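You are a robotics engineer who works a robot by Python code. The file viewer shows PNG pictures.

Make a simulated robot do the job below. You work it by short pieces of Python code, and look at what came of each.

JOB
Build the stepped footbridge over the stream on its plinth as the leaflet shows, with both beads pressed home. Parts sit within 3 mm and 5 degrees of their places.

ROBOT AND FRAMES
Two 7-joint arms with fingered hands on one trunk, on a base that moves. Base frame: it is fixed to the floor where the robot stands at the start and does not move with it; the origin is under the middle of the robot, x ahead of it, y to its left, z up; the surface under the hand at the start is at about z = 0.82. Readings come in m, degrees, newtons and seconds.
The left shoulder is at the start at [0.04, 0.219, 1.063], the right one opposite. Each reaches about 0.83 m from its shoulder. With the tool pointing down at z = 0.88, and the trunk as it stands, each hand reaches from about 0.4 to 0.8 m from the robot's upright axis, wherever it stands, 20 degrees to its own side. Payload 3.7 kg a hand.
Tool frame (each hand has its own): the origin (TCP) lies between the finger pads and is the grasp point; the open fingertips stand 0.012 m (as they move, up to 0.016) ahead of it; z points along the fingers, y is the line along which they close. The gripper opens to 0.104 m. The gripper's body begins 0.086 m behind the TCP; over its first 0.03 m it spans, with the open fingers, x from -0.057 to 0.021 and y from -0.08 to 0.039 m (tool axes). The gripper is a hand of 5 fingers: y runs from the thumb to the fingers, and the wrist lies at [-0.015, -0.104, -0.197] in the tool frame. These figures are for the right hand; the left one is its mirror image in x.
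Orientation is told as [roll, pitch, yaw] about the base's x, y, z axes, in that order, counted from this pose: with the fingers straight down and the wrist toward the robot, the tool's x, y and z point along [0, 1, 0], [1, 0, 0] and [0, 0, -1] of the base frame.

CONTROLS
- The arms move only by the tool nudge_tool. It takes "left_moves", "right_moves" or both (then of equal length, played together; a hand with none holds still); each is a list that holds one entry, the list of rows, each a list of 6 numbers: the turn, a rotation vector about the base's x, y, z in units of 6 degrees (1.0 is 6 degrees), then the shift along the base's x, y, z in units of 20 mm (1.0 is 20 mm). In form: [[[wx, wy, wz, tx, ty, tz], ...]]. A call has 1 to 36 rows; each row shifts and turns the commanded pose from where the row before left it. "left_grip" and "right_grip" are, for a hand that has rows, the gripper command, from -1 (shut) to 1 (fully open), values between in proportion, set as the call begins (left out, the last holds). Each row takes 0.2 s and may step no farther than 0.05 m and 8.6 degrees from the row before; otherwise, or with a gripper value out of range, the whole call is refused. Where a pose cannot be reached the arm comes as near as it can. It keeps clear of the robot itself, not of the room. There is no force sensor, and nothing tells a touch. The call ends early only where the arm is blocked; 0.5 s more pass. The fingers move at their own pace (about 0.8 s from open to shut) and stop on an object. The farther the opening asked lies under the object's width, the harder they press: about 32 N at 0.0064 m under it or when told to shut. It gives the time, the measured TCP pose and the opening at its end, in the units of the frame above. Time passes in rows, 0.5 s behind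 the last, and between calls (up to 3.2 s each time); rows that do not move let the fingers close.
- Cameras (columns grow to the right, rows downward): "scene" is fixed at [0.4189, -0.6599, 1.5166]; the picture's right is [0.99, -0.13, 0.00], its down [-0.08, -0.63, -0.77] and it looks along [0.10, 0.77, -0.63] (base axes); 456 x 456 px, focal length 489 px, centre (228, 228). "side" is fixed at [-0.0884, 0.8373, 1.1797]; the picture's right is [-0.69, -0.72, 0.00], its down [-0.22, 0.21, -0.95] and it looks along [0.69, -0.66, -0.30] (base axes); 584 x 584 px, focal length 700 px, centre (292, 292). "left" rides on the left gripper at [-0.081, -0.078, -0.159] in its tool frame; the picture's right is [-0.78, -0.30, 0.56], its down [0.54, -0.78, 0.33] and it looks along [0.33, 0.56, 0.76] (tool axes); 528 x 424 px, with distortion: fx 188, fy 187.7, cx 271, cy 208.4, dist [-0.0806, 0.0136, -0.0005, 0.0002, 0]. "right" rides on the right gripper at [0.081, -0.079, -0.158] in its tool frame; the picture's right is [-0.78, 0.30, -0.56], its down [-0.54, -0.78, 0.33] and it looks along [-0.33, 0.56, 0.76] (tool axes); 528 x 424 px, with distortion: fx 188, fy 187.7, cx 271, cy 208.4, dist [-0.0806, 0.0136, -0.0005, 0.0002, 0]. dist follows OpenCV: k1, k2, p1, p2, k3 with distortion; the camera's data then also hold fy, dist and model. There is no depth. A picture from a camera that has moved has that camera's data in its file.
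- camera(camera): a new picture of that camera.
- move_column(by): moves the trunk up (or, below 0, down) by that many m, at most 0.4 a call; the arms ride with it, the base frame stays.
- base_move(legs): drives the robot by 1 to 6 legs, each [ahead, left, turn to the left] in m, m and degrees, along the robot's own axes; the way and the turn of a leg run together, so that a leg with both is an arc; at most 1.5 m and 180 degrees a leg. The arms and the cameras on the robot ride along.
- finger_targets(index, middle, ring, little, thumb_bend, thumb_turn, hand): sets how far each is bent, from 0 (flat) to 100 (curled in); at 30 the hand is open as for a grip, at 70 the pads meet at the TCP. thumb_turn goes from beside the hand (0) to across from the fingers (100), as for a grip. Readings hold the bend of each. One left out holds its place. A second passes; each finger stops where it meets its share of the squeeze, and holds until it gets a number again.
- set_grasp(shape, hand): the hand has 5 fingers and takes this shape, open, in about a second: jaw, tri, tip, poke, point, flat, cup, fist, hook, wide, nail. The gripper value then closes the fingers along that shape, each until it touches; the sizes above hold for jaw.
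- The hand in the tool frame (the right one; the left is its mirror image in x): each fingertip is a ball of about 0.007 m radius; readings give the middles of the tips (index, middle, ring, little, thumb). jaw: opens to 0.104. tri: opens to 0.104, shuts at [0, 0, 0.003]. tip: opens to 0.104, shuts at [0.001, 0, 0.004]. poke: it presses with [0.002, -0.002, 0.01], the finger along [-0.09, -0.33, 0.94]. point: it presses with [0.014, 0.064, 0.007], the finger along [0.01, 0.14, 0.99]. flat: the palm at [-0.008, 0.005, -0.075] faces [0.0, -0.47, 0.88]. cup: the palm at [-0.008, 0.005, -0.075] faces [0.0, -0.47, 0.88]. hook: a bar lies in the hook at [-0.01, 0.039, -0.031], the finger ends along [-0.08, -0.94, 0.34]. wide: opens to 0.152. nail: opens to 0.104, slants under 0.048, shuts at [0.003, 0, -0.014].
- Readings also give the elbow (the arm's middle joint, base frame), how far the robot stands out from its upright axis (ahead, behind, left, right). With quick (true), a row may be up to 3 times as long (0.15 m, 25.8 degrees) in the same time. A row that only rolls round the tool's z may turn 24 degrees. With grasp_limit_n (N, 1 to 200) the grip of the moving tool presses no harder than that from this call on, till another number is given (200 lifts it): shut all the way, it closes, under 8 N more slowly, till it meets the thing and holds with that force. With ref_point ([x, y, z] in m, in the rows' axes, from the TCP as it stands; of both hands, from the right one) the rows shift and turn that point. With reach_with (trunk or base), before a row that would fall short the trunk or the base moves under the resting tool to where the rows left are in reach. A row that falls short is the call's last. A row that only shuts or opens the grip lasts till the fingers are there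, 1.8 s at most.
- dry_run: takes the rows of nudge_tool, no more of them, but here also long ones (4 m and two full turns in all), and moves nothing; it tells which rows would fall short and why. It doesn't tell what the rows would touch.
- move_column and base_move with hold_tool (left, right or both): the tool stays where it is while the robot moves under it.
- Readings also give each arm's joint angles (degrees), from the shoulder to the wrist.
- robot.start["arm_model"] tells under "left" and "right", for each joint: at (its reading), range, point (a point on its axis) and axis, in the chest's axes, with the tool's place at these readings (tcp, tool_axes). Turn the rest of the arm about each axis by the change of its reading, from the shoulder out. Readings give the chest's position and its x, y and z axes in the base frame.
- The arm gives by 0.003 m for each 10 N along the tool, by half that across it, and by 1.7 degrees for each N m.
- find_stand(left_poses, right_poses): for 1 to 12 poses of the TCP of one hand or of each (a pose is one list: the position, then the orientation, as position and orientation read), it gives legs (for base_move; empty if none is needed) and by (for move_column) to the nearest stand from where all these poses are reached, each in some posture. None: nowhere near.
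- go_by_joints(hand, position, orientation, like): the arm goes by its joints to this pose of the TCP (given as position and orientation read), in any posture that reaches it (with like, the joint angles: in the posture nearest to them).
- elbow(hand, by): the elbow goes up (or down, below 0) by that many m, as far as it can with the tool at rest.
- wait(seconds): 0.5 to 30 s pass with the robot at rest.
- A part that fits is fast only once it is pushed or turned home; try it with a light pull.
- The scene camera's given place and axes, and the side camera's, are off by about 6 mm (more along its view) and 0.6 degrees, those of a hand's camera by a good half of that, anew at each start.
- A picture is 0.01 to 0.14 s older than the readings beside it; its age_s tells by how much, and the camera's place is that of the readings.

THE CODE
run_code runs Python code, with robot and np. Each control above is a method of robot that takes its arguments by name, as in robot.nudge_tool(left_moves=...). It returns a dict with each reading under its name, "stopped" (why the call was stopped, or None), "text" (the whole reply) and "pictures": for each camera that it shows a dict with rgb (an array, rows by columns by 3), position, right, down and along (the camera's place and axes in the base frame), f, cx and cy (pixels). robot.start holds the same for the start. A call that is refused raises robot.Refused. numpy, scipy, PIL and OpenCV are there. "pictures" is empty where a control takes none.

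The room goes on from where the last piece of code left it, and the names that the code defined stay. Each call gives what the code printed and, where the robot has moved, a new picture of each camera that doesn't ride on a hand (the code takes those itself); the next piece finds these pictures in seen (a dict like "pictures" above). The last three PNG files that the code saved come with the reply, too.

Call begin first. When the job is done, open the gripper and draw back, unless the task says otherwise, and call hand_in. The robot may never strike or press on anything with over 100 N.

Request:
begin()

```text
The code runs in /workdir/runs/start0.
time: 0.0
left_position: [0.355, 0.408, 1.1367]
left_orientation: [-0.1, -0.1, 0.0]
left_gripper_width: 0.1037
left_shape: jaw
left_bend: [30.0, 30.0, 30.0, 30.0, 30.0, 97.0]
left_fingertips: [[-0.0065, 0.0591, 0.0035], [0.0116, 0.0585, 0.0035], [0.0281, 0.0601, 0.0004], [0.0429, 0.057, -0.019], [0.0004, -0.0588, 0.0024]]
left_joint angles: [20.8, 112.8, 16.8, 105.9, 110.9, -83.5, 21.3]
left_elbow: [0.0101, 0.5109, 1.1905]
right_position: [0.4588, 0.004, 1.1537]
right_orientation: [0.0, 0.1, -0.1]
right_gripper_width: 0.1038
right_shape: jaw
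right_bend: [30.0, 30.0, 30.0, 30.0, 30.0, 97.0]
right_fingertips: [[0.0069, 0.0577, 0.0028], [-0.0112, 0.0586, 0.0042], [-0.0283, 0.0582, -0.0001], [-0.0427, 0.0571, -0.0186], [-0.0005, -0.0586, 0.0021]]
right_joint angles: [121.8, 13.8, -75.0, 86.3, -96.1, 103.3, -108.9]
right_elbow: [0.3023, -0.2774, 1.2338]
trunk travel left (down, up): [-0.3, 0.171]
robot x, y, heading: [-0.0026, -0.0013, -0.1]
stands out: [0.534, 0.399, 0.585, 0.342]
chest position: [0.0012, 0.0024, 1.0614]
chest axes: [[1.0, 0.0, -0.0007], [0.0, 1.0, -0.0018], [0.0007, 0.0018, 1.0]]
at 0 s; pictures: scene, side
```

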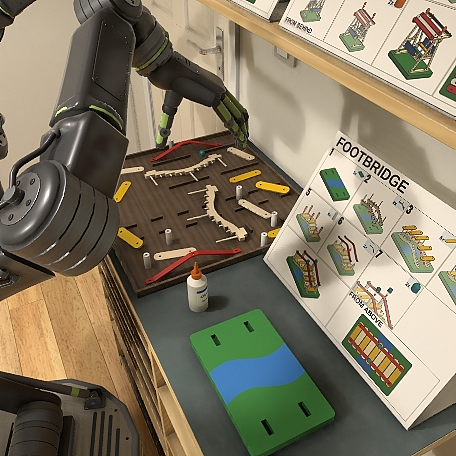

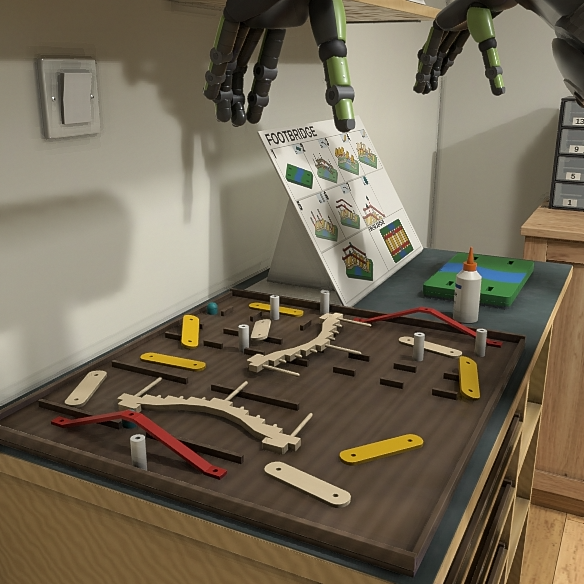

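```python
import numpy as np, cv2, json
from PIL import Image
print(robot.start.keys())
print(robot.start['arm_model'])
def sv(name, rgb, s=2, crop=None):
    im = np.asarray(rgb).astype(np.uint8)
    if crop: im = im[crop[1]:crop[3], crop[0]:crop[2]]
    im = cv2.resize(im, None, fx=s, fy=s, interpolation=cv2.INTER_CUBIC)
    Image.fromarray(im).save(name)
P={}
for c in ['scene','side','left','right']:
    r=robot.camera(camera=c)
    P[c]=r['pictures'][c]
    print(c,{k:v for k,v in P[c].items() if k!='rgb'})
print(r['text'])
sv('scene.png',P['scene']['rgb'],4,(230,120,456,440))
sv('left.png',P['left']['rgb'],2)
sv('right.png',P['right']['rgb'],2)
```

```text
dict_keys(['stopped', 'text', 'time', 'left_position', 'left_orientation', 'left_gripper_width', 'left_shape', 'left_bend', 'left_fingertips', 'left_joint angles', 'left_elbow', 'right_position', 'right_orientation', 'right_gripper_width', 'right_shape', 'right_bend', 'right_fingertips', 'right_joint angles', 'right_elbow', 'trunk travel left (down, up)', 'robot x, y, heading', 'stands out', 'chest position', 'chest axes', 'pictures', 'arm_model'])
{'left': {'at': [20.78, 112.8, 16.83, 105.95, 110.89, -83.53, 21.29], 'range': [[-66.0, 170.0], [-23.0, 147.0], [-147.0, 147.0], [2.0, 144.0], [-164.0, 164.0], [-115.0, 115.0], [-172.0, 172.0]], 'point': [[0.0393, 0.1487, 0.0009], [0.0393, 0.2172, 0.001], [0.0262, 0.3048, 0.0357], [0.0116, 0.5071, 0.1283], [0.089, 0.4903, 0.1822], [0.2496, 0.4182, 0.2752], [0.2827, 0.4183, 0.2313]], 'axis': [[0.0, -1.0, -0.0018], [0.9347, -0.0007, 0.3554], [0.1377, -0.9212, -0.364], [0.5843, 0.3723, -0.7211], [-0.8069, 0.362, -0.4668], [-0.2899, -0.9312, -0.2211], [-0.6023, -0.002, 0.7982]], 'slides': [False, False, False, False, False, False, False], 'tcp': [0.3542, 0.4037, 0.078], 'tool_axes':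 [[0.0002, 1.0, 0.0026], [1.0, -0.0002, 0.0007], [0.0007, 0.0026, -1.0]]}, 'right': {'at': [121.79, 13.82, -74.98, 86.26, -96.07, 103.28, -108.91], 'range': [[-66.0, 170.0], [-23.0, 147.0], [-147.0, 147.0], [2.0, 144.0], [-164.0, 164.0], [-115.0, 115.0], [-172.0, 172.0]], 'point': [[0.0393, -0.1526, 0.0003], [0.0393, -0.2211, 0.0002], [0.1178, -0.2439, 0.0489], [0.3022, -0.2784, 0.1694], [0.3292, -0.1983, 0.2144], [0.3517, -0.0152, 0.2893], [0.3848, -0.015, 0.2454]], 'axis': [[0.0, -1.0, -0.0018], [0.5273, 0.0016, -0.8497], [0.825, -0.2398, 0.5116], [-0.5619, -0.2531, 0.7875], [0.113, 0.9196, 0.3762], [-0.7554, 0.3255, -0.5686], [0.6022, 0.0029, -0.7984]], 'slides': [False, False, False, False, False, False, False], 'tcp': [0.4562, 0.0005, 0.0921], 'tool_axes': [[-0.0006, 1.0, 0.0032], [1.0, 0.0006, 0.0005], [0.0005, 0.0032, -1.0]]}}
scene {'position': array([ 0.4189, -0.6599,  1.5166]), 'right': array([ 0.9913, -0.1317,  0.    ]), 'down': array([-0.0833, -0.6267, -0.7748]), 'along': array([ 0.102 ,  0.768 , -0.6322]), 'f': 489.2, 'cx': 228.0, 'cy': 228.0, 'age_s': 0.114}
side {'position': array([-0.0884,  0.8373,  1.1797]), 'right': array([-0.6947, -0.7193,  0.    ]), 'down': array([-0.2152,  0.2079, -0.9542]), 'along': array([ 0.6863, -0.6629, -0.2992]), 'f': 700.3, 'cx': 292.0, 'cy': 292.0, 'age_s': 0.093}
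left {'position': array([0.2777, 0.327 , 1.2973]), 'right': array([-0.2971, -0.7761, -0.5564]), 'down': array([-0.7776,  0.5349, -0.3307]), 'along': array([ 0.5541,  0.3343, -0.7624]), 'f': 188.0, 'cx': 271.0, 'cy': 208.4, 'fy': 187.7, 'dist': array([-0.0806,  0.0136, -0.0005,  0.0002,  0.    ]), 'model': 'radial', 'age_s': 0.092}
right {'position': array([0.3794, 0.0862, 1.3118]), 'right': array([ 0.2983, -0.7754,  0.5566]), 'down': array([-0.7764, -0.5363, -0.331 ]), 'along': array([ 0.5551, -0.3335, -0.7619]), 'f': 188.0, 'cx': 271.0, 'cy': 208.4, 'fy': 187.7, 'dist': array([-0.0806,  0.0136, -0.0005,  0.0002,  0.    ]), 'model': 'radial', 'age_s': 0.104}
taken
at 0 s; pictures: scene.png, left.png, right.png
```

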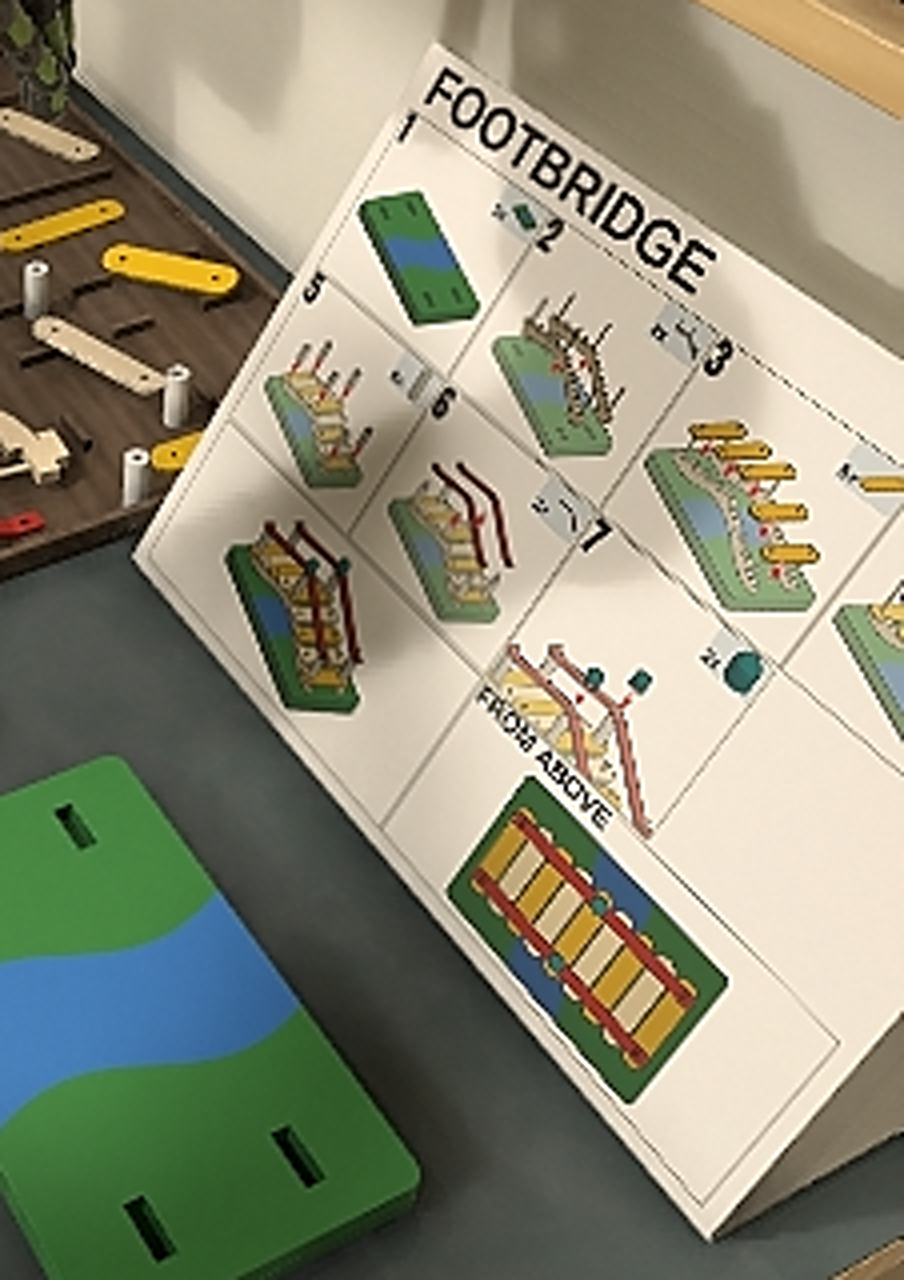

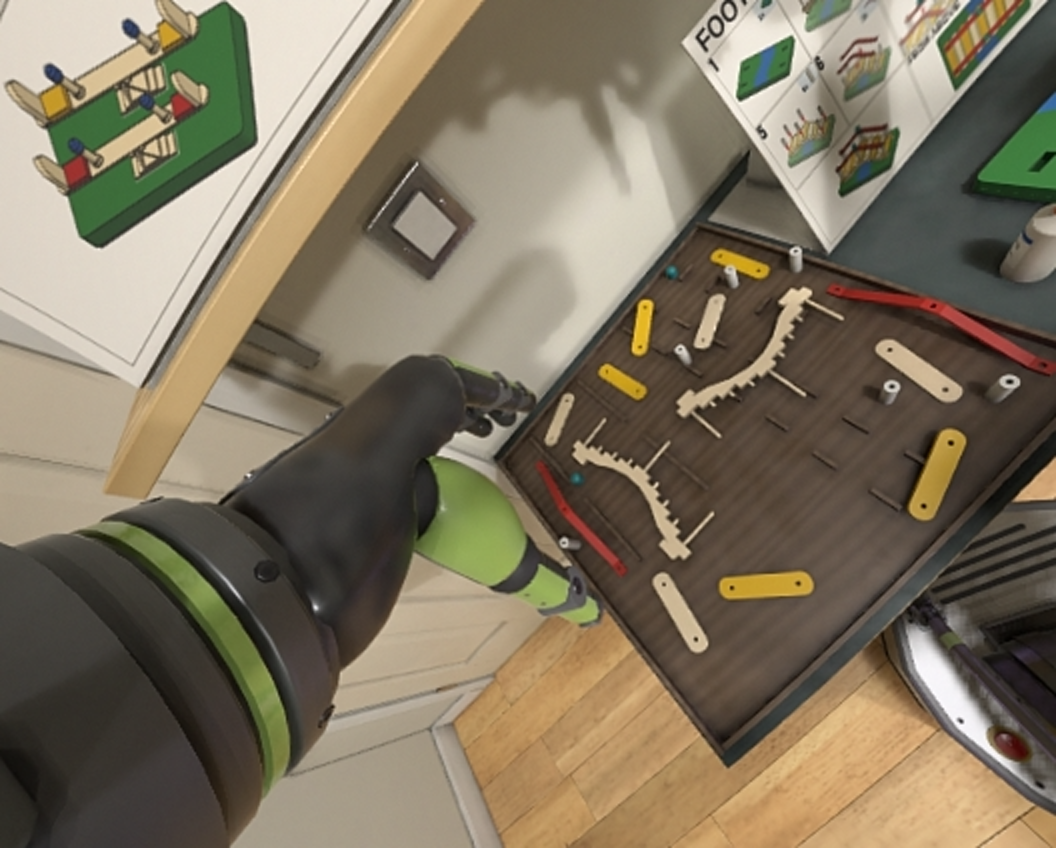

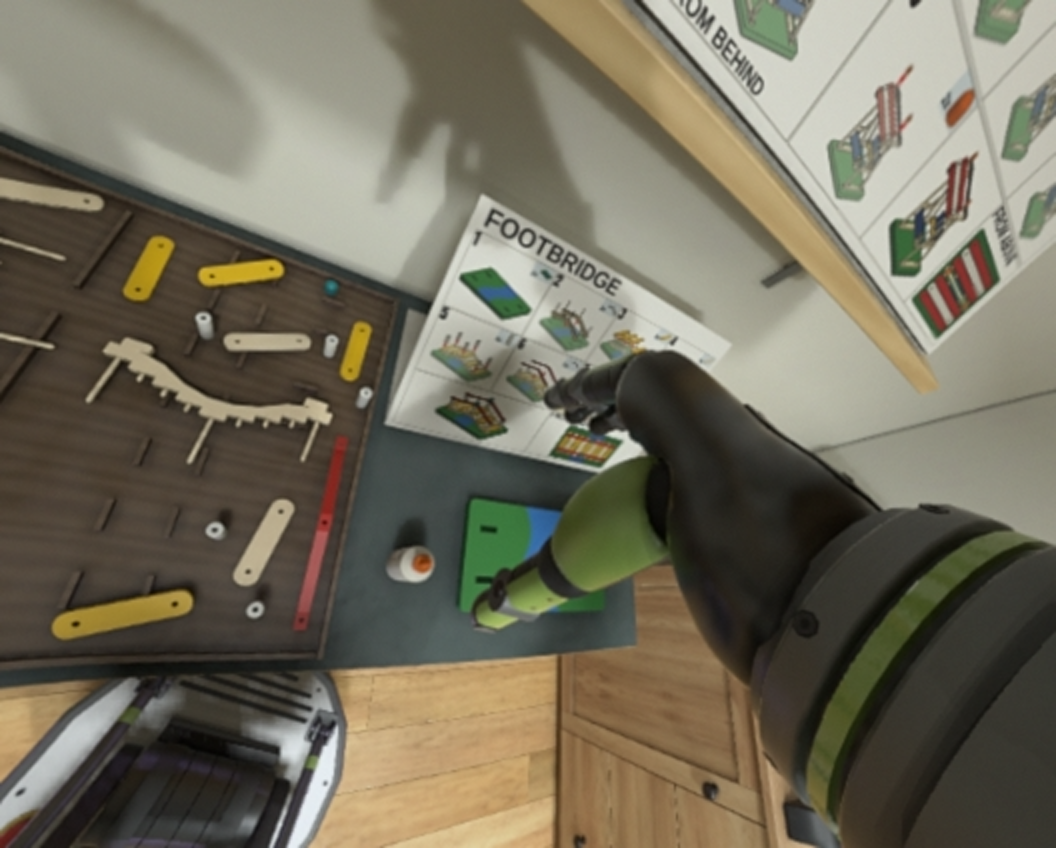

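```python
import time, pickle
from scipy.spatial.transform import Rotation as Rot
np.set_printoptions(precision=4, suppress=True, linewidth=160)
def camK(p):
    return np.array([[p['f'],0,p['cx']],[0,p.get('fy',p['f']),p['cy']],[0,0,1.]]), np.array(p.get('dist',np.zeros(5)),float)
def camR(p):
    R=np.array([p['right'],p['down'],p['along']],float).T
    u,s,vt=np.linalg.svd(R); return u@vt
def proj(p,X):
    X=np.atleast_2d(np.array(X,float)); K,D=camK(p)
    Xc=(X-p['position'])@camR(p)
    x=Xc[:,0]/Xc[:,2]; y=Xc[:,1]/Xc[:,2]; r2=x*x+y*y
    k=1+D[0]*r2+D[1]*r2*r2+D[4]*r2**3
    xd=x*k+2*D[2]*x*y+D[3]*(r2+2*x*x); yd=y*k+D[2]*(r2+2*y*y)+2*D[3]*x*y
    return np.stack([K[0,0]*xd+K[0,2],K[1,1]*yd+K[1,2]],1)
def ray(p,uv):
    K,D=camK(p); uv=np.atleast_2d(np.array(uv,float))
    n=cv2.undistortPointsIter(uv.reshape(-1,1,2),K,D,None,None,(3,100,1e-9)).reshape(-1,2)
    d=np.c_[n,np.ones(len(n))]@camR(p).T
    return d/np.linalg.norm(d,axis=1,keepdims=True)
def onz(p,uv,z):
    d=ray(p,uv); t=(z-p['position'][2])/d[:,2]
    return p['position']+d*t[:,None]
def tri(obs):
    A=np.zeros((3,3)); b=np.zeros(3)
    for p,uv in obs:
        d=ray(p,uv)[0]; M=np.eye(3)-np.outer(d,d); A+=M; b+=M@p['position']
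    X=np.linalg.solve(A,b)
    return X,[ (proj(p,X)[0]-uv).round(1) for p,uv in obs]
def ortho(p,z,x0,x1,y0,y1,ppm=2000,grid=0.02):
    # image up = +x, image left = +y
    H=int(round((x1-x0)*ppm)); W=int(round((y1-y0)*ppm))
    xs=x1-(np.arange(H)+.5)/ppm; ys=y1-(np.arange(W)+.5)/ppm
    X,Y=np.meshgrid(xs,ys,indexing='ij')
    pts=np.stack([X.ravel(),Y.ravel(),np.full(X.size,z)],1)
    uv=proj(p,pts).astype(np.float32)
    zc=(pts-p['position'])@np.array(p['along']); uv[zc<0.01]=-1
    im=cv2.remap(np.asarray(p['rgb']).astype(np.uint8),uv[:,0].reshape(H,W),uv[:,1].reshape(H,W),cv2.INTER_CUBIC)
    if grid:
        for gx in np.arange(np.ceil(x0/grid)*grid,x1,grid):
            r=int((x1-gx)*ppm); cv2.line(im,(0,r),(8,r),(255,255,255),1); cv2.putText(im,'%.3f'%gx,(10,r+4),0,0.35,(255,255,255),1)
            for gy in np.arange(np.ceil(y0/grid)*grid,y1,grid):
                c=int((y1-gy)*ppm); cv2.drawMarker(im,(c,r),(0,255,255),cv2.MARKER_CROSS,5,1)
        for gy in np.arange(np.ceil(y0/grid)*grid,y1,grid):
            c=int((y1-gy)*ppm); cv2.putText(im,'%.3f'%gy,(c-18,12),0,0.35,(255,255,255),1)
    return im
def S(name,im): Image.fromarray(np.asarray(im).astype(np.uint8)).save(name)
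S('o1.png',ortho(P['left'],0.825,0.2,0.8,-0.1,0.6,1600,0.05))
S('o2.png',ortho(P['right'],0.825,0.2,0.8,-0.45,0.35,1400,0.05))
S('o3.png',ortho(P['scene'],0.825,0.2,0.8,-0.45,0.55,1200,0.05))
```

```text
at 0 s; pictures: o1.png, o2.png, o3.png
```

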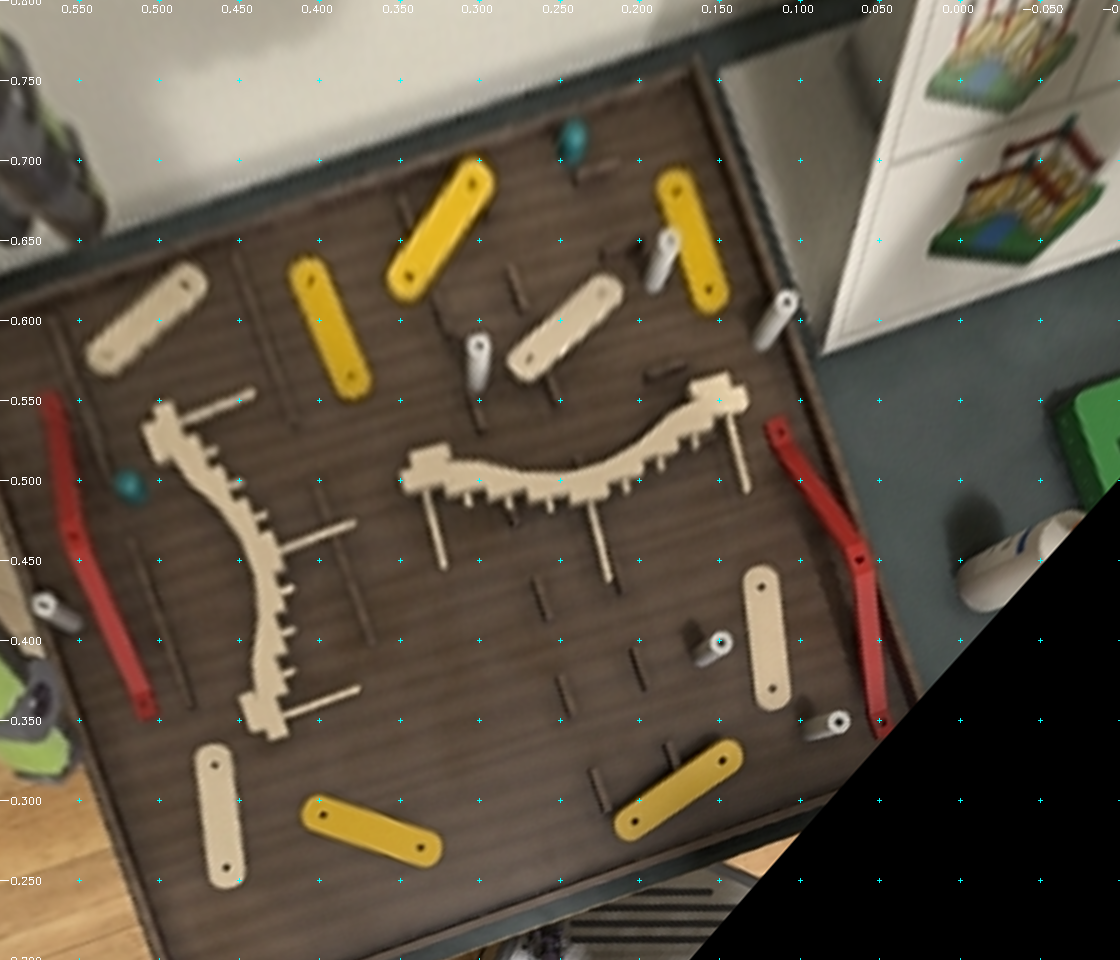

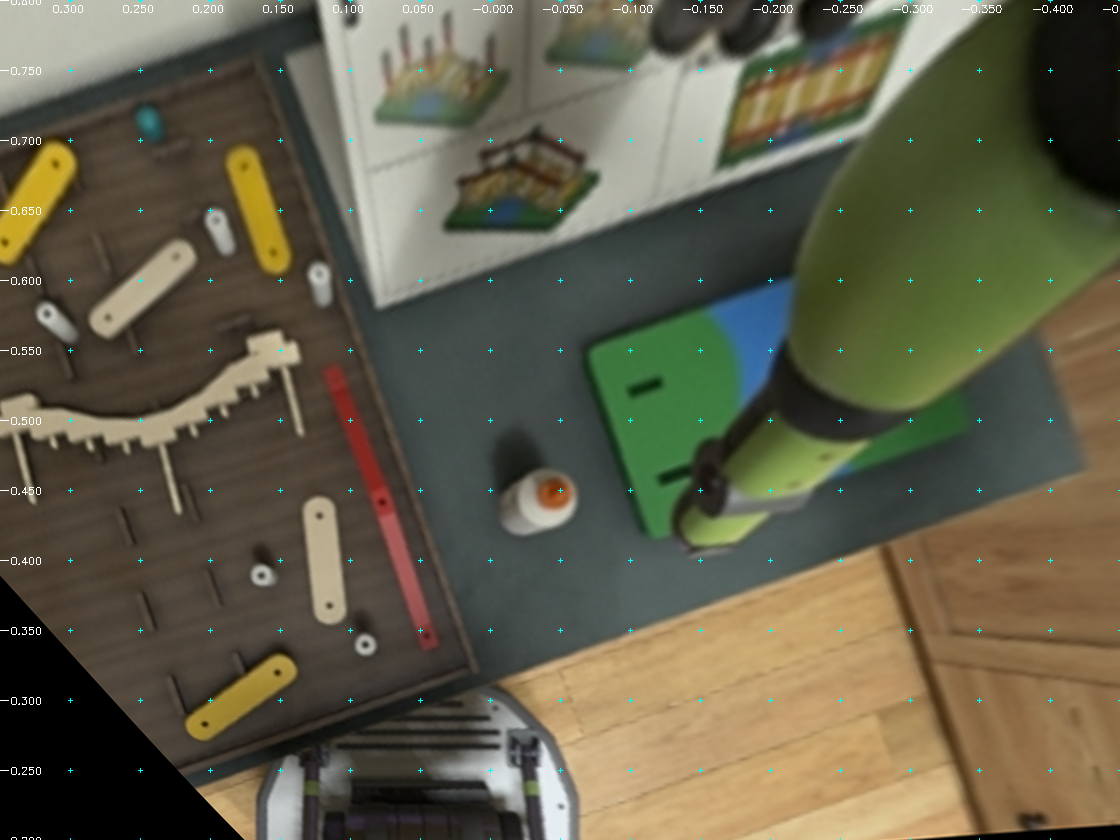

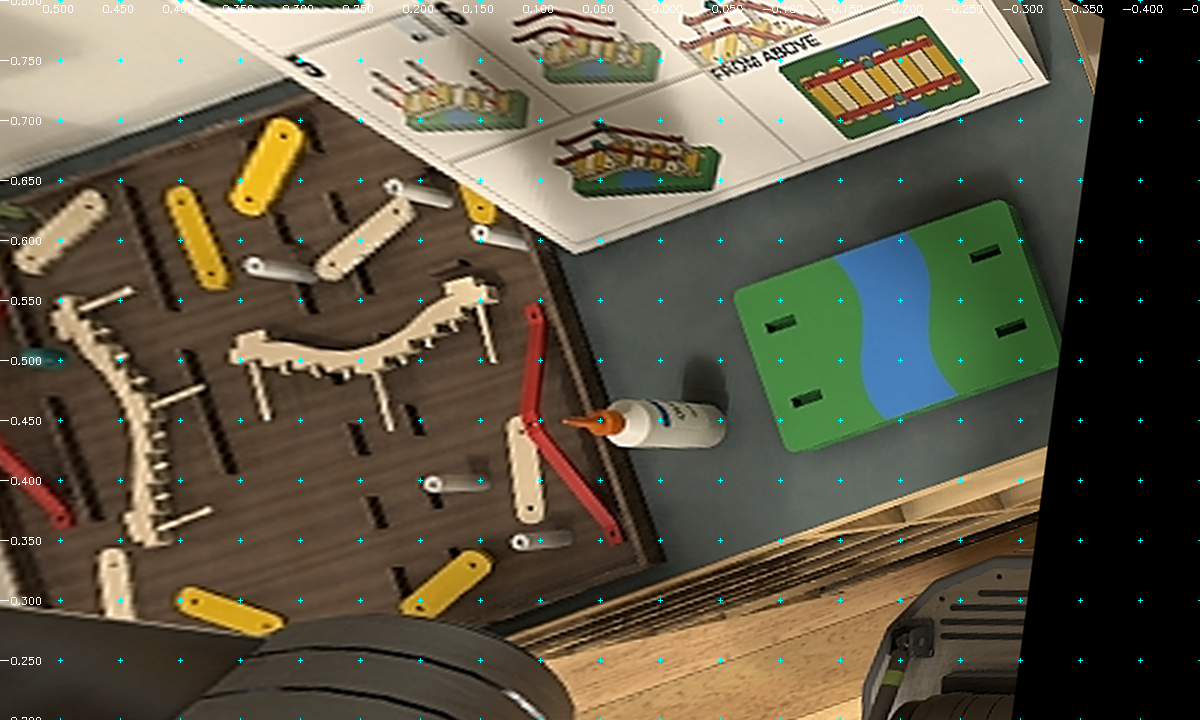

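```python
def plane(p,a,b):
    d=ray(p,[a,b]); n=np.cross(d[0],d[1]); n/=np.linalg.norm(n); return n,n@p['position']
def line2(pl1,pl2):
    d=np.cross(pl1[0],pl2[0]); d/=np.linalg.norm(d)
    X=np.linalg.solve(np.array([pl1[0],pl2[0],[0,1,0]]),[pl1[1],pl2[1],0]); return X,d
# shelf lower front edge
pl=plane(P['left'],(245/1,0),(73,249)); pr=plane(P['right'],(262,0),(462,196)); ps=plane(P['scene'],(196,0),(456,152))
print(line2(pl,ps),line2(pr,ps))
print('shelf left end',tri([(P['left'],(73,249)),(P['side'],(436,14))]))
print('leaflet TL',tri([(P['left'],(341,21)),(P['right'],(241,98)),(P['scene'],(339,131)),(P['side'],(258,131))]))
print('leaflet BL',tri([(P['left'],(415,127)),(P['right'],(193,212)),(P['scene'],(263,259)),(P['side'],(343,307))]))
print('leaflet TR',tri([(P['right'],(365,173)),(P['side'],(360,116))]))
print('glue tip',tri([(P['right'],(213,282)),(P['scene'],(196,261)),(P['side'],(471,247))]))
sv('side.png',P['side']['rgb'],3,(0,270,540,540))
sv('scene.png',P['scene']['rgb'],3)
```

```text
(array([0.6374, 0.    , 1.2476]), array([ 0.367 , -0.93  , -0.0207])) (array([0.6099, 0.    , 1.2639]), array([-0.3334,  0.9428, -0.002 ]))
shelf left end (array([0.2772, 0.3248, 1.2614]), [array([344.6,  33.9]), array([ -2.2, -47.5])])
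leaflet TL (array([0.726 , 0.1263, 1.0841]), [array([ 0.6, -5. ]), array([ 1.8, -0.9]), array([-2.8, -1.6]), array([-2. ,  7.7])])
leaflet BL (array([0.5844, 0.077 , 0.8258]), [array([ 0.6, -4.2]), array([ 1. , -1.1]), array([-2.8, -2.4]), array([0.9, 7.7])])
leaflet TR (array([ 0.8329, -0.2418,  1.0962]), [array([ 0.3, -1.2]), array([1.5, 1.1])])
glue tip (array([ 0.439 , -0.0275,  0.934 ]), [array([ 4.4, -1.9]), array([-4.2, -2.5]), array([-1.5,  4.2])])
at 0 s; pictures: side.png, scene.png
```

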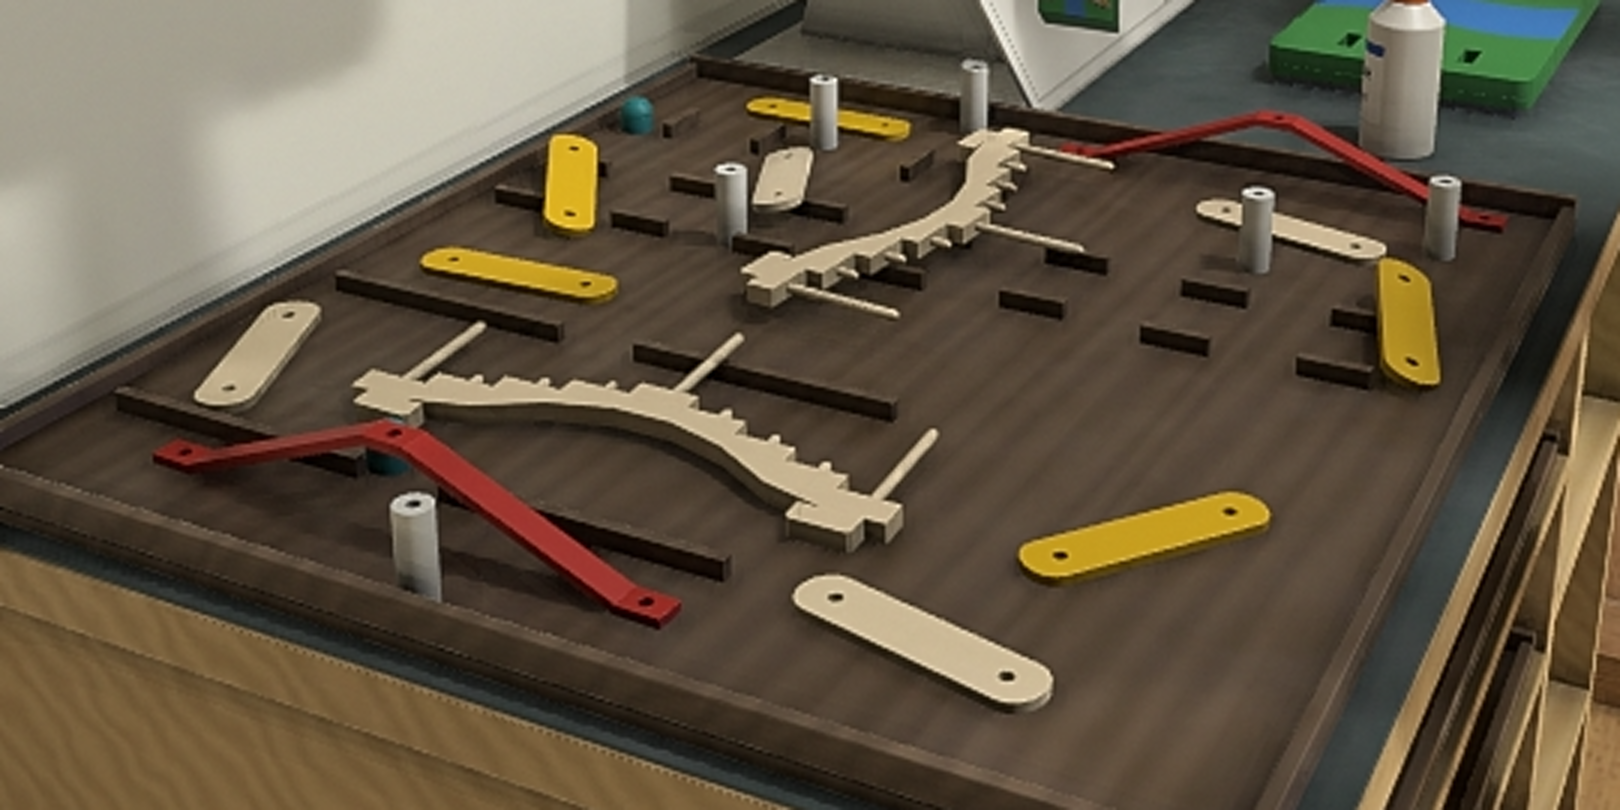

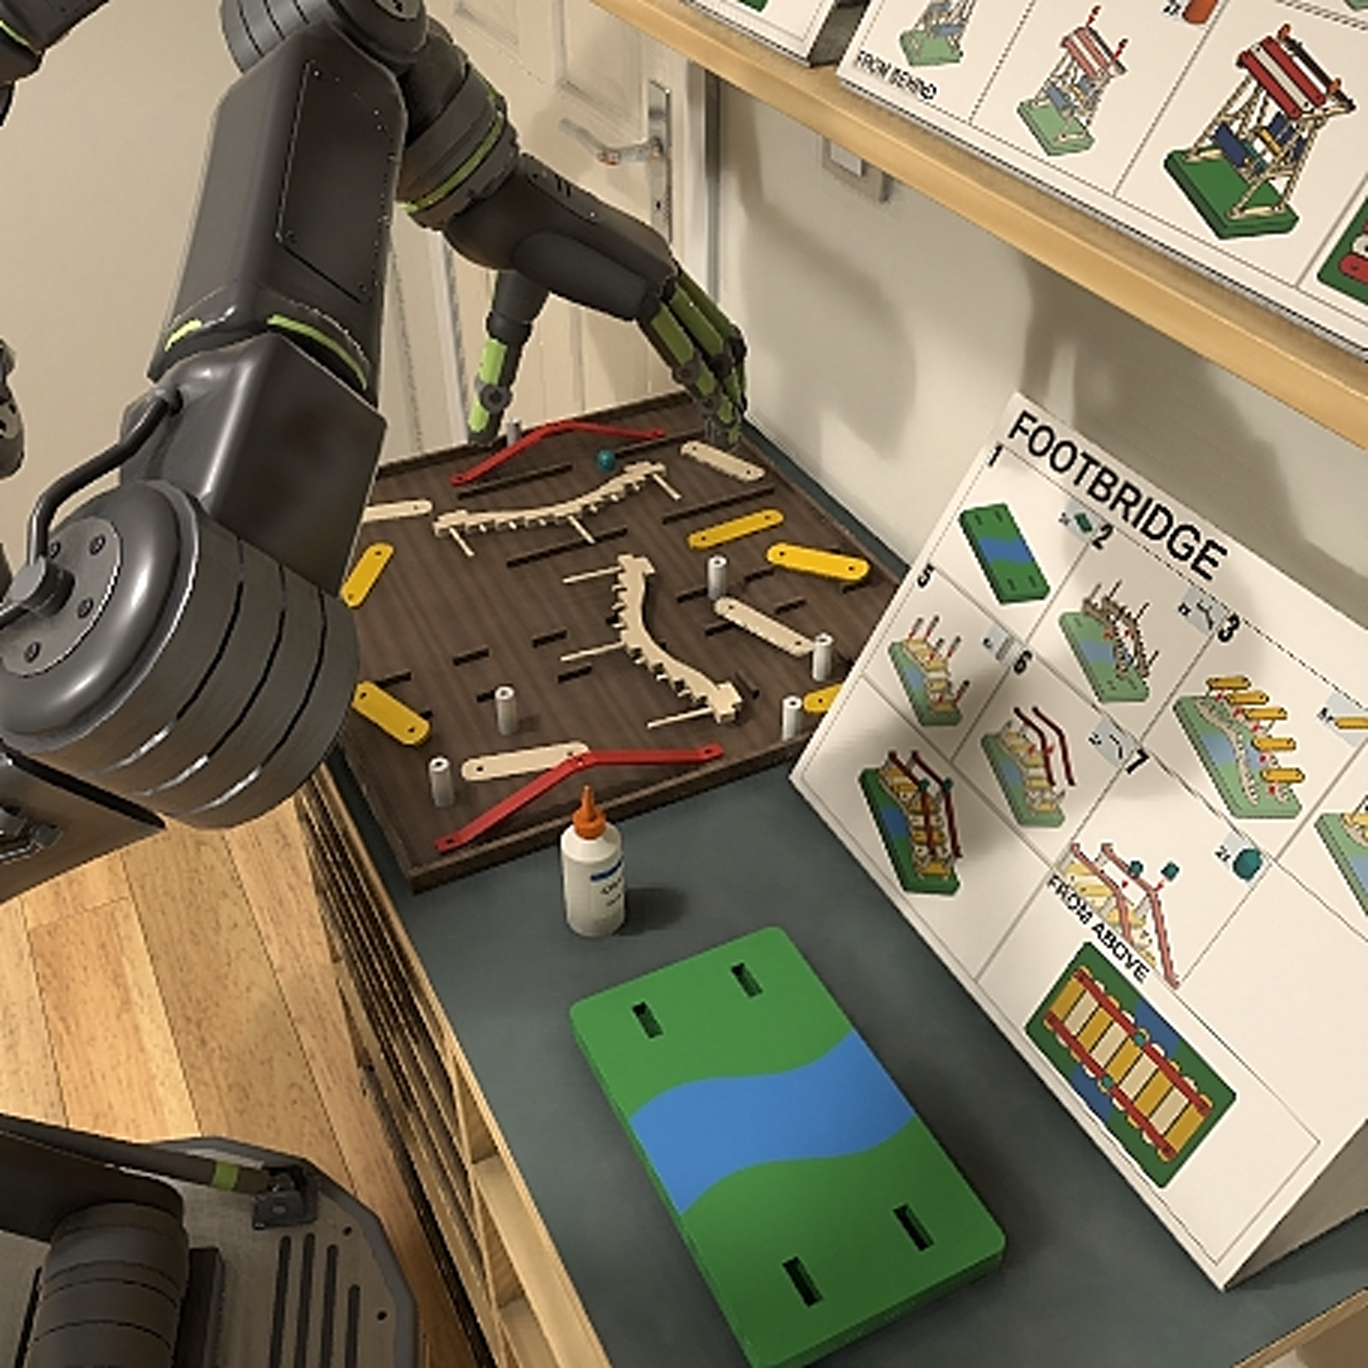

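```python
R0=np.array([[0,1,0],[1,0,0],[0,0,-1.]]).T
def Rof(rpy): return Rot.from_euler('xyz',rpy,degrees=True).as_matrix()@R0
def rpyof(R): return Rot.from_matrix(R@R0.T).as_euler('xyz',degrees=True)
def Rz(a): return Rot.from_euler('z',a,degrees=True).as_matrix()
def Rax(ax,a):
    ax=np.array(ax,float); return Rot.from_rotvec(ax/np.linalg.norm(ax)*np.radians(a)).as_matrix()
ST=dict(robot.start)
def upd(r):
    for k,v in r.items():
        if k not in('pictures','text'): ST[k]=v
    if r.get('stopped'): print('STOPPED:',r['stopped'])
    return r
def pose(h): return np.array(ST[h+'_position'],float),Rof(ST[h+'_orientation'])
CMD={h:pose(h) for h in('left','right')}
def mkrows(p0,Ra,p1,Rb,step=0.025,astep=6,n=None):
    rv=np.degrees(Rot.from_matrix(Rb@Ra.T).as_rotvec()); d=np.array(p1)-p0
    if n is None: n=max(1,int(np.ceil(max(np.linalg.norm(d)/step,np.linalg.norm(rv)/astep)-1e-9)))
    return [list(map(float,np.r_[rv/n/6,d/n/0.02]))]*n
def show(h):
    print(h,'p',np.array(ST[h+'_position']),'rpy',ST[h+'_orientation'],'w',ST[h+'_gripper_width'],'q',ST[h+'_joint angles'],'t',ST['time'])
def dry(h,p,rpy):
    R=Rof(rpy) if np.ndim(rpy)==1 else rpy
    rows=mkrows(*pose(h),p,R,0.04,8)
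    r=robot.dry_run(**{h+'_moves':[rows]}); return r['text']
def go(h,p=None,rpy=None,grip=None,step=0.025,astep=6,v=True,**kw):
    p0,Ra=CMD[h]
    p=p0 if p is None else np.array(p,float)
    R=Ra if rpy is None else (Rof(rpy) if np.ndim(rpy)==1 else rpy)
    rows=mkrows(p0,Ra,p,R,step,astep)
    for i in range(0,len(rows),36):
        a={h+'_moves':[rows[i:i+36]]}
        if grip is not None: a[h+'_grip']=float(grip)
        r=upd(robot.nudge_tool(**a,**kw))
        if r.get('stopped'): break
    CMD[h]=(p,R)
    if r.get('stopped'): CMD[h]=pose(h); print(r['text'][:400])
    if v:
        pm,Rm=pose(h); print(h,'p',pm,'err mm',((pm-p)*1000).round(1),'rpy',ST[h+'_orientation'],'aerr',np.degrees(Rot.from_matrix(Rm@R.T).as_rotvec()).round(1),'w',ST[h+'_gripper_width'])
    return r
PICS=[]
def cam(c):
    r=upd(robot.camera(camera=c)); p=dict(r['pictures'][c]); p['name']=c; p['st']=dict(ST); p['id']=len(PICS); PICS.append(p); return p
print(dry('right',[0.53,-0.2,1.0],[0,-10,45]))
```

```text
right hand would fall short: row 7 (row 7: joint 7 at its end (1 is at the shoulder); short by 0.024 m and 5.0 degrees; another posture of the arm reaches the last pose; with reach_with the robot looks for a place from which the rows are in reach)
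right fingertips at the last pose, as now bent (base frame): [[0.565, -0.155, 1.007], [0.578, -0.166, 1.006], [0.589, -0.179, 1.01], [0.596, -0.193, 1.029], [0.488, -0.241, 0.988]]
at 0 s; pictures: scene, side
```

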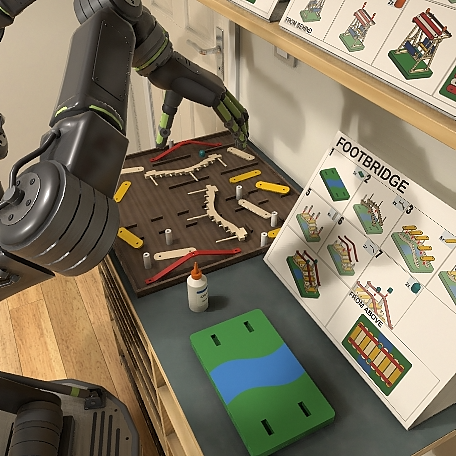

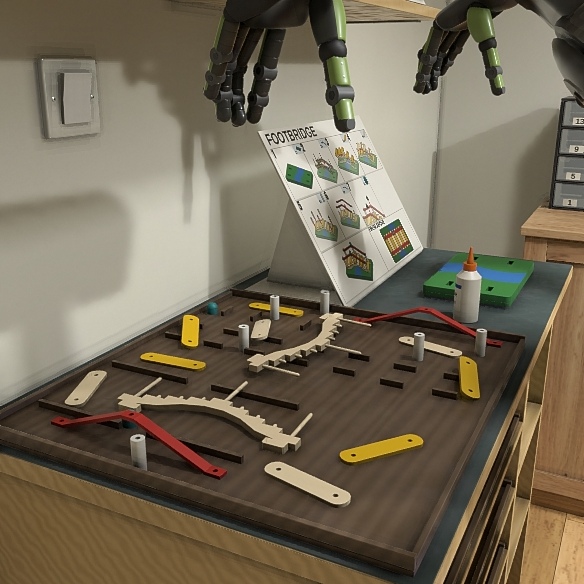

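```python
AM=robot.start['arm_model']
from scipy.optimize import least_squares
def chest(st=None):
    st=st or ST
    A=np.array(st['chest axes']).T; u,s,vt=np.linalg.svd(A)
    return np.array(st['chest position']),u@vt
def fk(h,q,ch=None,full=False):
    m=AM[h]; c,A=ch or chest()
    R=np.eye(3); t=np.zeros(3); pts=[]; axs=[]
    for i in range(7):
        a=np.array(m['axis'][i]); a/=np.linalg.norm(a); p=np.array(m['point'][i])
        pts.append(c+A@(R@p+t)); axs.append(A@R@a)
        Ri=Rot.from_rotvec(a*np.radians(q[i]-m['at'][i])).as_matrix()
        t=R@(p-Ri@p)+t; R=R@Ri
    P_=c+A@(R@np.array(m['tcp'])+t); RR=A@R@np.array(m['tool_axes']).T
    return (P_,RR,np.array(pts),np.array(axs)) if full else (P_,RR)
def ik(h,p,R,q0,ch=None,it=60,wc=0.0):
    rg=np.array(AM[h]['range']); q=np.array(q0,float)
    for k in range(it):
        P_,RR,pts,axs=fk(h,q,ch,True)
        e=np.r_[p-P_,0.2*Rot.from_matrix(R@RR.T).as_rotvec()]
        J=np.r_[np.cross(axs,P_-pts).T,0.2*axs.T]
        Ji=J.T@np.linalg.inv(J@J.T+1e-4*np.eye(6))
        dq=Ji@e
        if wc and k<it-15:
            mid=rg.mean(1); hw=(rg[:,1]-rg[:,0])/2
            g=-((q-mid)/hw)**5
            dq+=wc*(np.eye(7)-Ji@J)@g
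        dq=np.degrees(dq); s=np.abs(dq).max()
        if s>15: dq*=15/s
        q=np.clip(q+dq,rg[:,0]+2,rg[:,1]-2)
        if np.linalg.norm(e)<2e-4 and not wc: break
    P_,RR=fk(h,q,ch); err=np.linalg.norm(np.r_[p-P_,0.2*Rot.from_matrix(R@RR.T).as_rotvec()])
    return q,err,np.min(np.r_[q-rg[:,0],rg[:,1]-q])
def iks(h,p,R,n=14,ch=None,seed=0):
    rs=np.random.RandomState(seed); rg=np.array(AM[h]['range']); out=[]
    R=Rof(R) if np.ndim(R)==1 else R
    for i in range(n):
        q0=ST[h+'_joint angles'] if i==0 else rs.uniform(rg[:,0]*0.8,rg[:,1]*0.8)
        q,e,m=ik(h,np.array(p),R,q0,ch,wc=0.5)
        if e<1e-3 and not any(np.abs(q-o[0]).max()<20 for o in out): out.append((q.round(0),round(m),fk(h,q,ch,True)[2][3].round(2)))
    return out
for h in('left','right'): print(fk(h,ST[h+'_joint angles'])[0],pose(h)[0])
for yaw in (-45,0,20,45,70,110):
    print('R yaw',yaw); 
    for o in iks('right',[0.52,-0.2,0.9],[0,0,yaw]): print('   ',o)
for yaw in (20,-20,-45,-70,-110):
    print('L yaw',yaw); 
    for o in iks('left',[0.52,-0.2,0.9],[0,0,yaw]): print('   ',o)
```

```text
[0.3556 0.4064 1.1386] [0.355  0.408  1.1367]
[0.4574 0.0031 1.1531] [0.4588 0.004  1.1537]
R yaw -45
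    (array([ 112.,   35., -112.,  105., -109.,   91.,  -67.]), 24, array([ 0.29, -0.39,  1.16]))
    (array([  44.,  -20.,    2.,  105.,  -50., -113.,   19.]), 2, array([ 0.26, -0.11,  0.86]))
    (array([ 107.,   37., -106.,  105.,   68.,  -95.,  111.]), 20, array([ 0.3 , -0.39,  1.14]))
R yaw 0
    (array([ 100.,   52.,  -95.,  112., -117.,   72., -115.]), 32, array([ 0.25, -0.46,  1.1 ]))
    (array([-49., 139.,  43., 112.,  74., -48.,  75.]), 8, array([ 0.24, -0.42,  1.21]))
    (array([ 87.,  52., -80., 112.,  59., -79.,  61.]), 32, array([ 0.25, -0.46,  1.06]))
    (array([ 63.,  44., -48., 112.,  48., -95.,  49.]), 20, array([ 0.26, -0.43,  0.97]))
    (array([ -48.,  140.,   42.,  112., -106.,   47., -104.]), 7, array([ 0.24, -0.41,  1.22]))
    (array([  48.,   26.,  -22.,  112.,   30., -110.,   30.]), 5, array([ 0.27, -0.35,  0.88]))
R yaw 20
    (array([  97.,   56.,  -93.,  109., -107.,   61., -142.]), 30, array([ 0.23, -0.47,  1.09]))
    (array([-48., 136.,  40., 109.,  87., -35.,  44.]), 11, array([ 0.23, -0.43,  1.21]))
    (array([ 79.,  54., -69., 109.,  67., -72.,  34.]), 35, array([ 0.24, -0.46,  1.03]))
    (array([ 63.,  48., -48., 109.,  61., -83.,  28.]), 32, array([ 0.25, -0.44,  0.97]))
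R yaw 45
    (array([-53., 132.,  44., 100., 119., -34., -11.]), 13, array([ 0.23, -0.44,  1.18]))
    (array([ 74.,  53., -61., 100.,  84., -70.,  -2.]), 44, array([ 0.24, -0.46,  1.01]))
R yaw 70
    (array([-51., 141.,  34.,  88., -20.,  43., 114.]), 6, array([ 0.25, -0.41,  1.21]))
    (array([ 96.,  52., -93.,  88., -64.,  62., 141.]), 31, array([ 0.25, -0.46,  1.08]))
    (array([122., -21., 134.,  88.,  88.,  85.,  54.]), 2, array([ 0.3 , -0.12,  1.21]))
    (array([ 75.,  49., -61.,  88., 100., -76., -35.]), 39, array([ 0.26, -0.45,  1.01]))
R yaw 110
    (array([ 95.,  39., -93.,  65., -49.,  88.,  96.]), 27, array([ 0.3 , -0.4 ,  1.09]))
    (array([114., -16., 131.,  65.,  75., 103.,  34.]), 7, array([ 0.33, -0.14,  1.17]))
    (array([ 85.,  38., -73.,  65., 117., -95., -79.]), 20, array([ 0.3 , -0.4 ,  1.05]))
    (array([ 113.,  -17.,  129.,   65., -104., -104., -146.]), 6, array([ 0.33, -0.14,  1.17]))
L yaw 20
L yaw -20
    (array([ 102.,  -13.,  -99.,   65., -108.,   66., -115.]), 10, array([0.34, 0.13, 1.12]))
    (array([ 93., -13., -87.,  65.,  60., -74.,  61.]), 10, array([0.35, 0.13, 1.08]))
L yaw -45
    (array([  99.,   -8.,  -96.,   65.,  -99.,   55., -146.]), 15, array([0.35, 0.16, 1.11]))
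    (array([ 90.,  -8., -82.,  65.,  68., -65.,  31.]), 15, array([0.35, 0.16, 1.06]))
L yaw -70
    (array([ 87.,  -9., -77.,  56.,  84., -63.,  -7.]), 14, array([0.35, 0.15, 1.05]))
L yaw -110
at 0 s; pictures: none, as the robot has not moved
```

```python
r=go('right',[0.36,-0.25,1.1],[0,0,0])
show('right'); print(r['text'])
qa=np.array(ST['right_joint angles'])
sol=iks('right',[0.38,-0.27,1.08],[0,0,20])
for o in sol: print(o)
qb=[o[0] for o in sol if o[0][5]<0 and o[0][0]>0][0]
for s in np.linspace(0,1,7):
    p_,R_,pts,_=fk('right',qa+(qb-qa)*s,full=True); print(p_,pts[5],pts[3])
```

```text
right p [ 0.3593 -0.2493  1.1004] err mm [-0.7  0.7  0.4] rpy [0.0, 0.0, 0.0] aerr [0. 0. 0.] w 0.1038
right p [ 0.3593 -0.2493  1.1004] rpy [0.0, 0.0, 0.0] w 0.1038 q [125.1, 65.7, -75.3, 124.1, -83.2, 101.2, -121.1] t 3.0
time: 3.0
left_position: [0.355, 0.408, 1.1385]
left_orientation: [-0.1, -0.1, 0.0]
left_gripper_width: 0.1037
left_shape: jaw
left_bend: [30.0, 30.0, 30.0, 30.0, 30.0, 97.0]
left_fingertips: [[-0.0065, 0.0591, 0.0035], [0.0116, 0.0585, 0.0035], [0.0281, 0.0601, 0.0004], [0.0429, 0.057, -0.019], [0.0004, -0.0588, 0.0024]]
left_joint angles: [20.7, 112.8, 16.9, 105.6, 111.0, -83.6, 21.1]
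left_elbow: [0.0132, 0.5074, 1.1894]
right_position: [0.3593, -0.2493, 1.1004]
right_orientation: [0.0, 0.0, 0.0]
right_gripper_width: 0.1038
right_shape: jaw
right_bend: [30.0, 30.0, 30.0, 30.0, 30.0, 97.0]
right_fingertips: [[0.0069, 0.0577, 0.0028], [-0.0112, 0.0586, 0.0042], [-0.0283, 0.0582, -0.0001], [-0.0427, 0.0571, -0.0186], [-0.0005, -0.0586, 0.0021]]
right_joint angles: [125.1, 65.7, -75.3, 124.1, -83.2, 101.2, -121.1]
right_elbow: [0.1576, -0.5016, 1.1533]
right joints allow a turn about the tool's z of: [130.0, -40.0]
trunk travel left (down, up): [-0.3, 0.171]
robot x, y, heading: [-0.0026, -0.0013, -0.1]
stands out: [0.435, 0.4, 0.583, 0.569]
chest position: [0.0001, 0.0004, 1.0619]
chest axes: [[1.0, 0.0, 0.0001], [0.0, 1.0, -0.0004], [-0.0001, 0.0004, 1.0]]
(array([ 115.,   72.,  -72.,  119.,  -80.,   90., -149.]), 23, array([ 0.14, -0.52,  1.12]))
(array([-13., 112.,  48., 119., 110., -72.,  27.]), 25, array([ 0.08, -0.51,  1.19]))
Traceback (most recent call last):
  File "code6", line 7, in <module>
    qb=[o[0] for o in sol if o[0][5]<0 and o[0][0]>0][0]
       ~~~~~~~~~~~~~~~~~~~~~~~~~~~~~~~~~~~~~~~~~~~~~~^^^
IndexError: list index out of range
at 3 s; pictures: scene, side
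```

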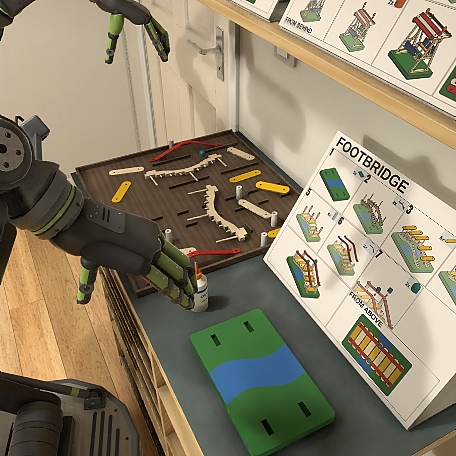

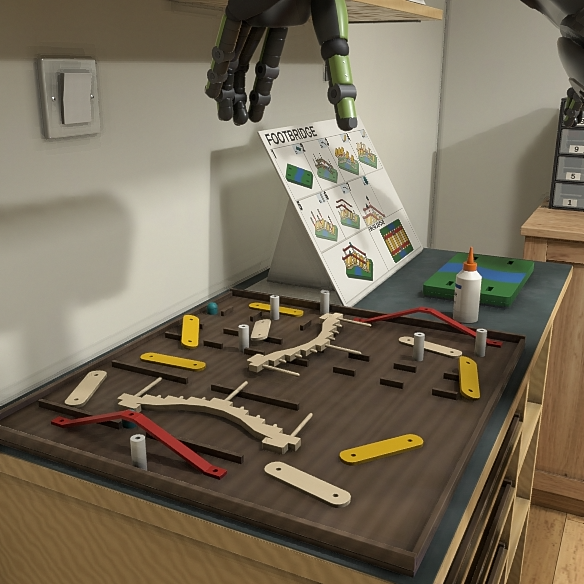

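```python
qb,e,m=ik('right',np.array([0.38,-0.27,1.08]),Rof([0,0,20]),[105,72,-65,119,95,-95,31]); print(qb,e,m)
for s in np.linspace(0,1,7):
    p_,R_,pts,_=fk('right',qa+(qb-qa)*s,full=True); print(p_,pts[5],pts[3])
def gj(h,p,rpy,like=None):
    R=Rof(rpy) if np.ndim(rpy)==1 else rpy
    a=dict(hand=h,position=list(map(float,p)),orientation=list(map(float,rpyof(R))))
    if like is not None: a['like']=list(map(float,like))
    r=upd(robot.go_by_joints(**a)); CMD[h]=(np.array(p,float),R); show(h); return r
try:
    r=gj('right',[0.38,-0.27,1.08],[0,0,20],qb); print(r['text'][:200])
except robot.Refused as e: print('refused',e)
```

```text
[107.1549  71.1151 -62.2818 119.4825  98.1586 -93.2689  31.8019] 1.7739901645274213e-08 21.731092283234673
[ 0.358  -0.2514  1.1006] [ 0.2538 -0.2667  1.298 ] [ 0.1576 -0.502   1.1513]
[ 0.2987 -0.1007  1.1606] [ 0.26   -0.2751  1.2952] [ 0.1578 -0.5043  1.1431]
[ 0.2734 -0.0615  1.3171] [ 0.2659 -0.2837  1.2922] [ 0.1575 -0.5066  1.1352]
[ 0.3551 -0.1339  1.4228] [ 0.2716 -0.2925  1.2888] [ 0.1565 -0.5089  1.1274]
[ 0.4694 -0.2247  1.37  ] [ 0.2771 -0.3015  1.2852] [ 0.1551 -0.511   1.12  ]
[ 0.4889 -0.2638  1.2098] [ 0.2822 -0.3106  1.2814] [ 0.1532 -0.5131  1.1128]
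[ 0.38 -0.27  1.08] [ 0.287  -0.3197  1.2773] [ 0.1508 -0.5152  1.106 ]
right p [ 0.3794 -0.2698  1.0794] rpy [-0.1, -0.2, 20.0] w 0.1039 q [108.3, 71.4, -62.9, 119.2, 98.6, -93.2, 31.4] t 7.8
time: 7.8
left_position: [0.355, 0.408, 1.1385]
left_orientation: [-0.1, -0.1, 0.0]
left_gripper_width: 0.1037
left_shape: jaw
left_bend: [30.0, 30.0, 30.0, 30.0, 30.0, 97.0]
left_fingertips: [[-0.006
at 8 s; pictures: scene, side
```

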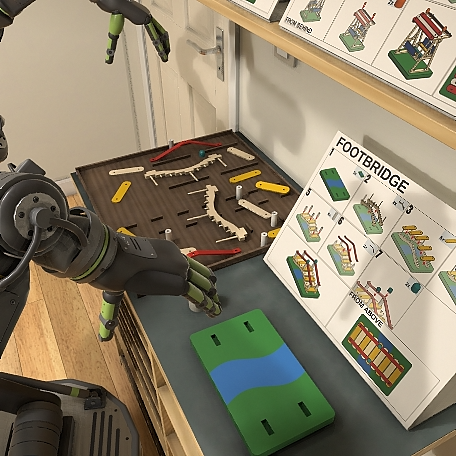

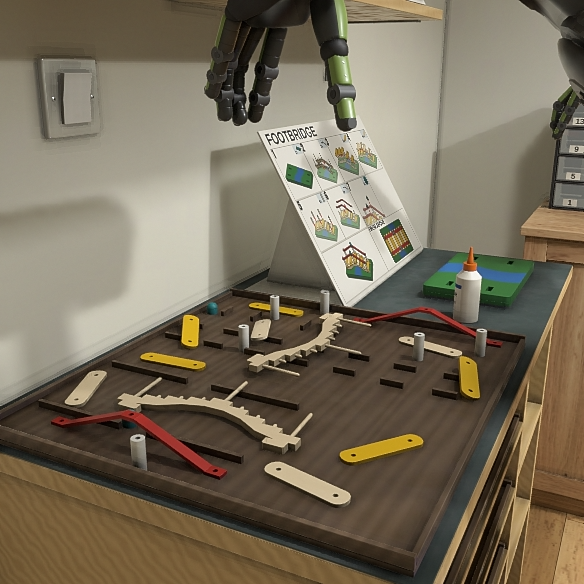

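```python
TH=19.6
U=np.array([np.cos(np.radians(TH)),np.sin(np.radians(TH)),0]); V=np.array([-U[1],U[0],0]); Z=np.array([0,0,1.])
def uv2(u,v,z): return u*U+v*V+z*Z
go('right',uv2(0.52,-0.40,0.965),[0,-10,35])
p=cam('right')
def rect(p,O,ex,ey,w,h,ppm):
    W=int(w*ppm);H=int(h*ppm)
    a,b=np.meshgrid((np.arange(W)+.5)/ppm,(np.arange(H)+.5)/ppm)
    pts=O+a.reshape(-1,1)*ex+b.reshape(-1,1)*ey
    uv=proj(p,pts).astype(np.float32)
    zc=(pts-p['position'])@np.array(p['along']); uv[zc<0.01]=-1
    return cv2.remap(np.asarray(p['rgb']).astype(np.uint8),uv[:,0].reshape(H,W),uv[:,1].reshape(H,W),cv2.INTER_CUBIC)
TL=np.array([0.726,0.126,1.084]); BL=np.array([0.584,0.077,0.826]); ey=(BL-TL)/np.linalg.norm(BL-TL)
S('a.png',rect(p,TL+0.01*V,-V,ey,0.42,0.31,3000))
sv('b.png',p['rgb'],2)
```

```text
right p [ 0.6249 -0.2017  0.9639] err mm [ 0.8  0.7 -1.1] rpy [0.0, -10.0, 34.6] aerr [-0.  -0.  -0.4] w 0.1039
at 11 s; pictures: scene, side, a.png, b.png
```

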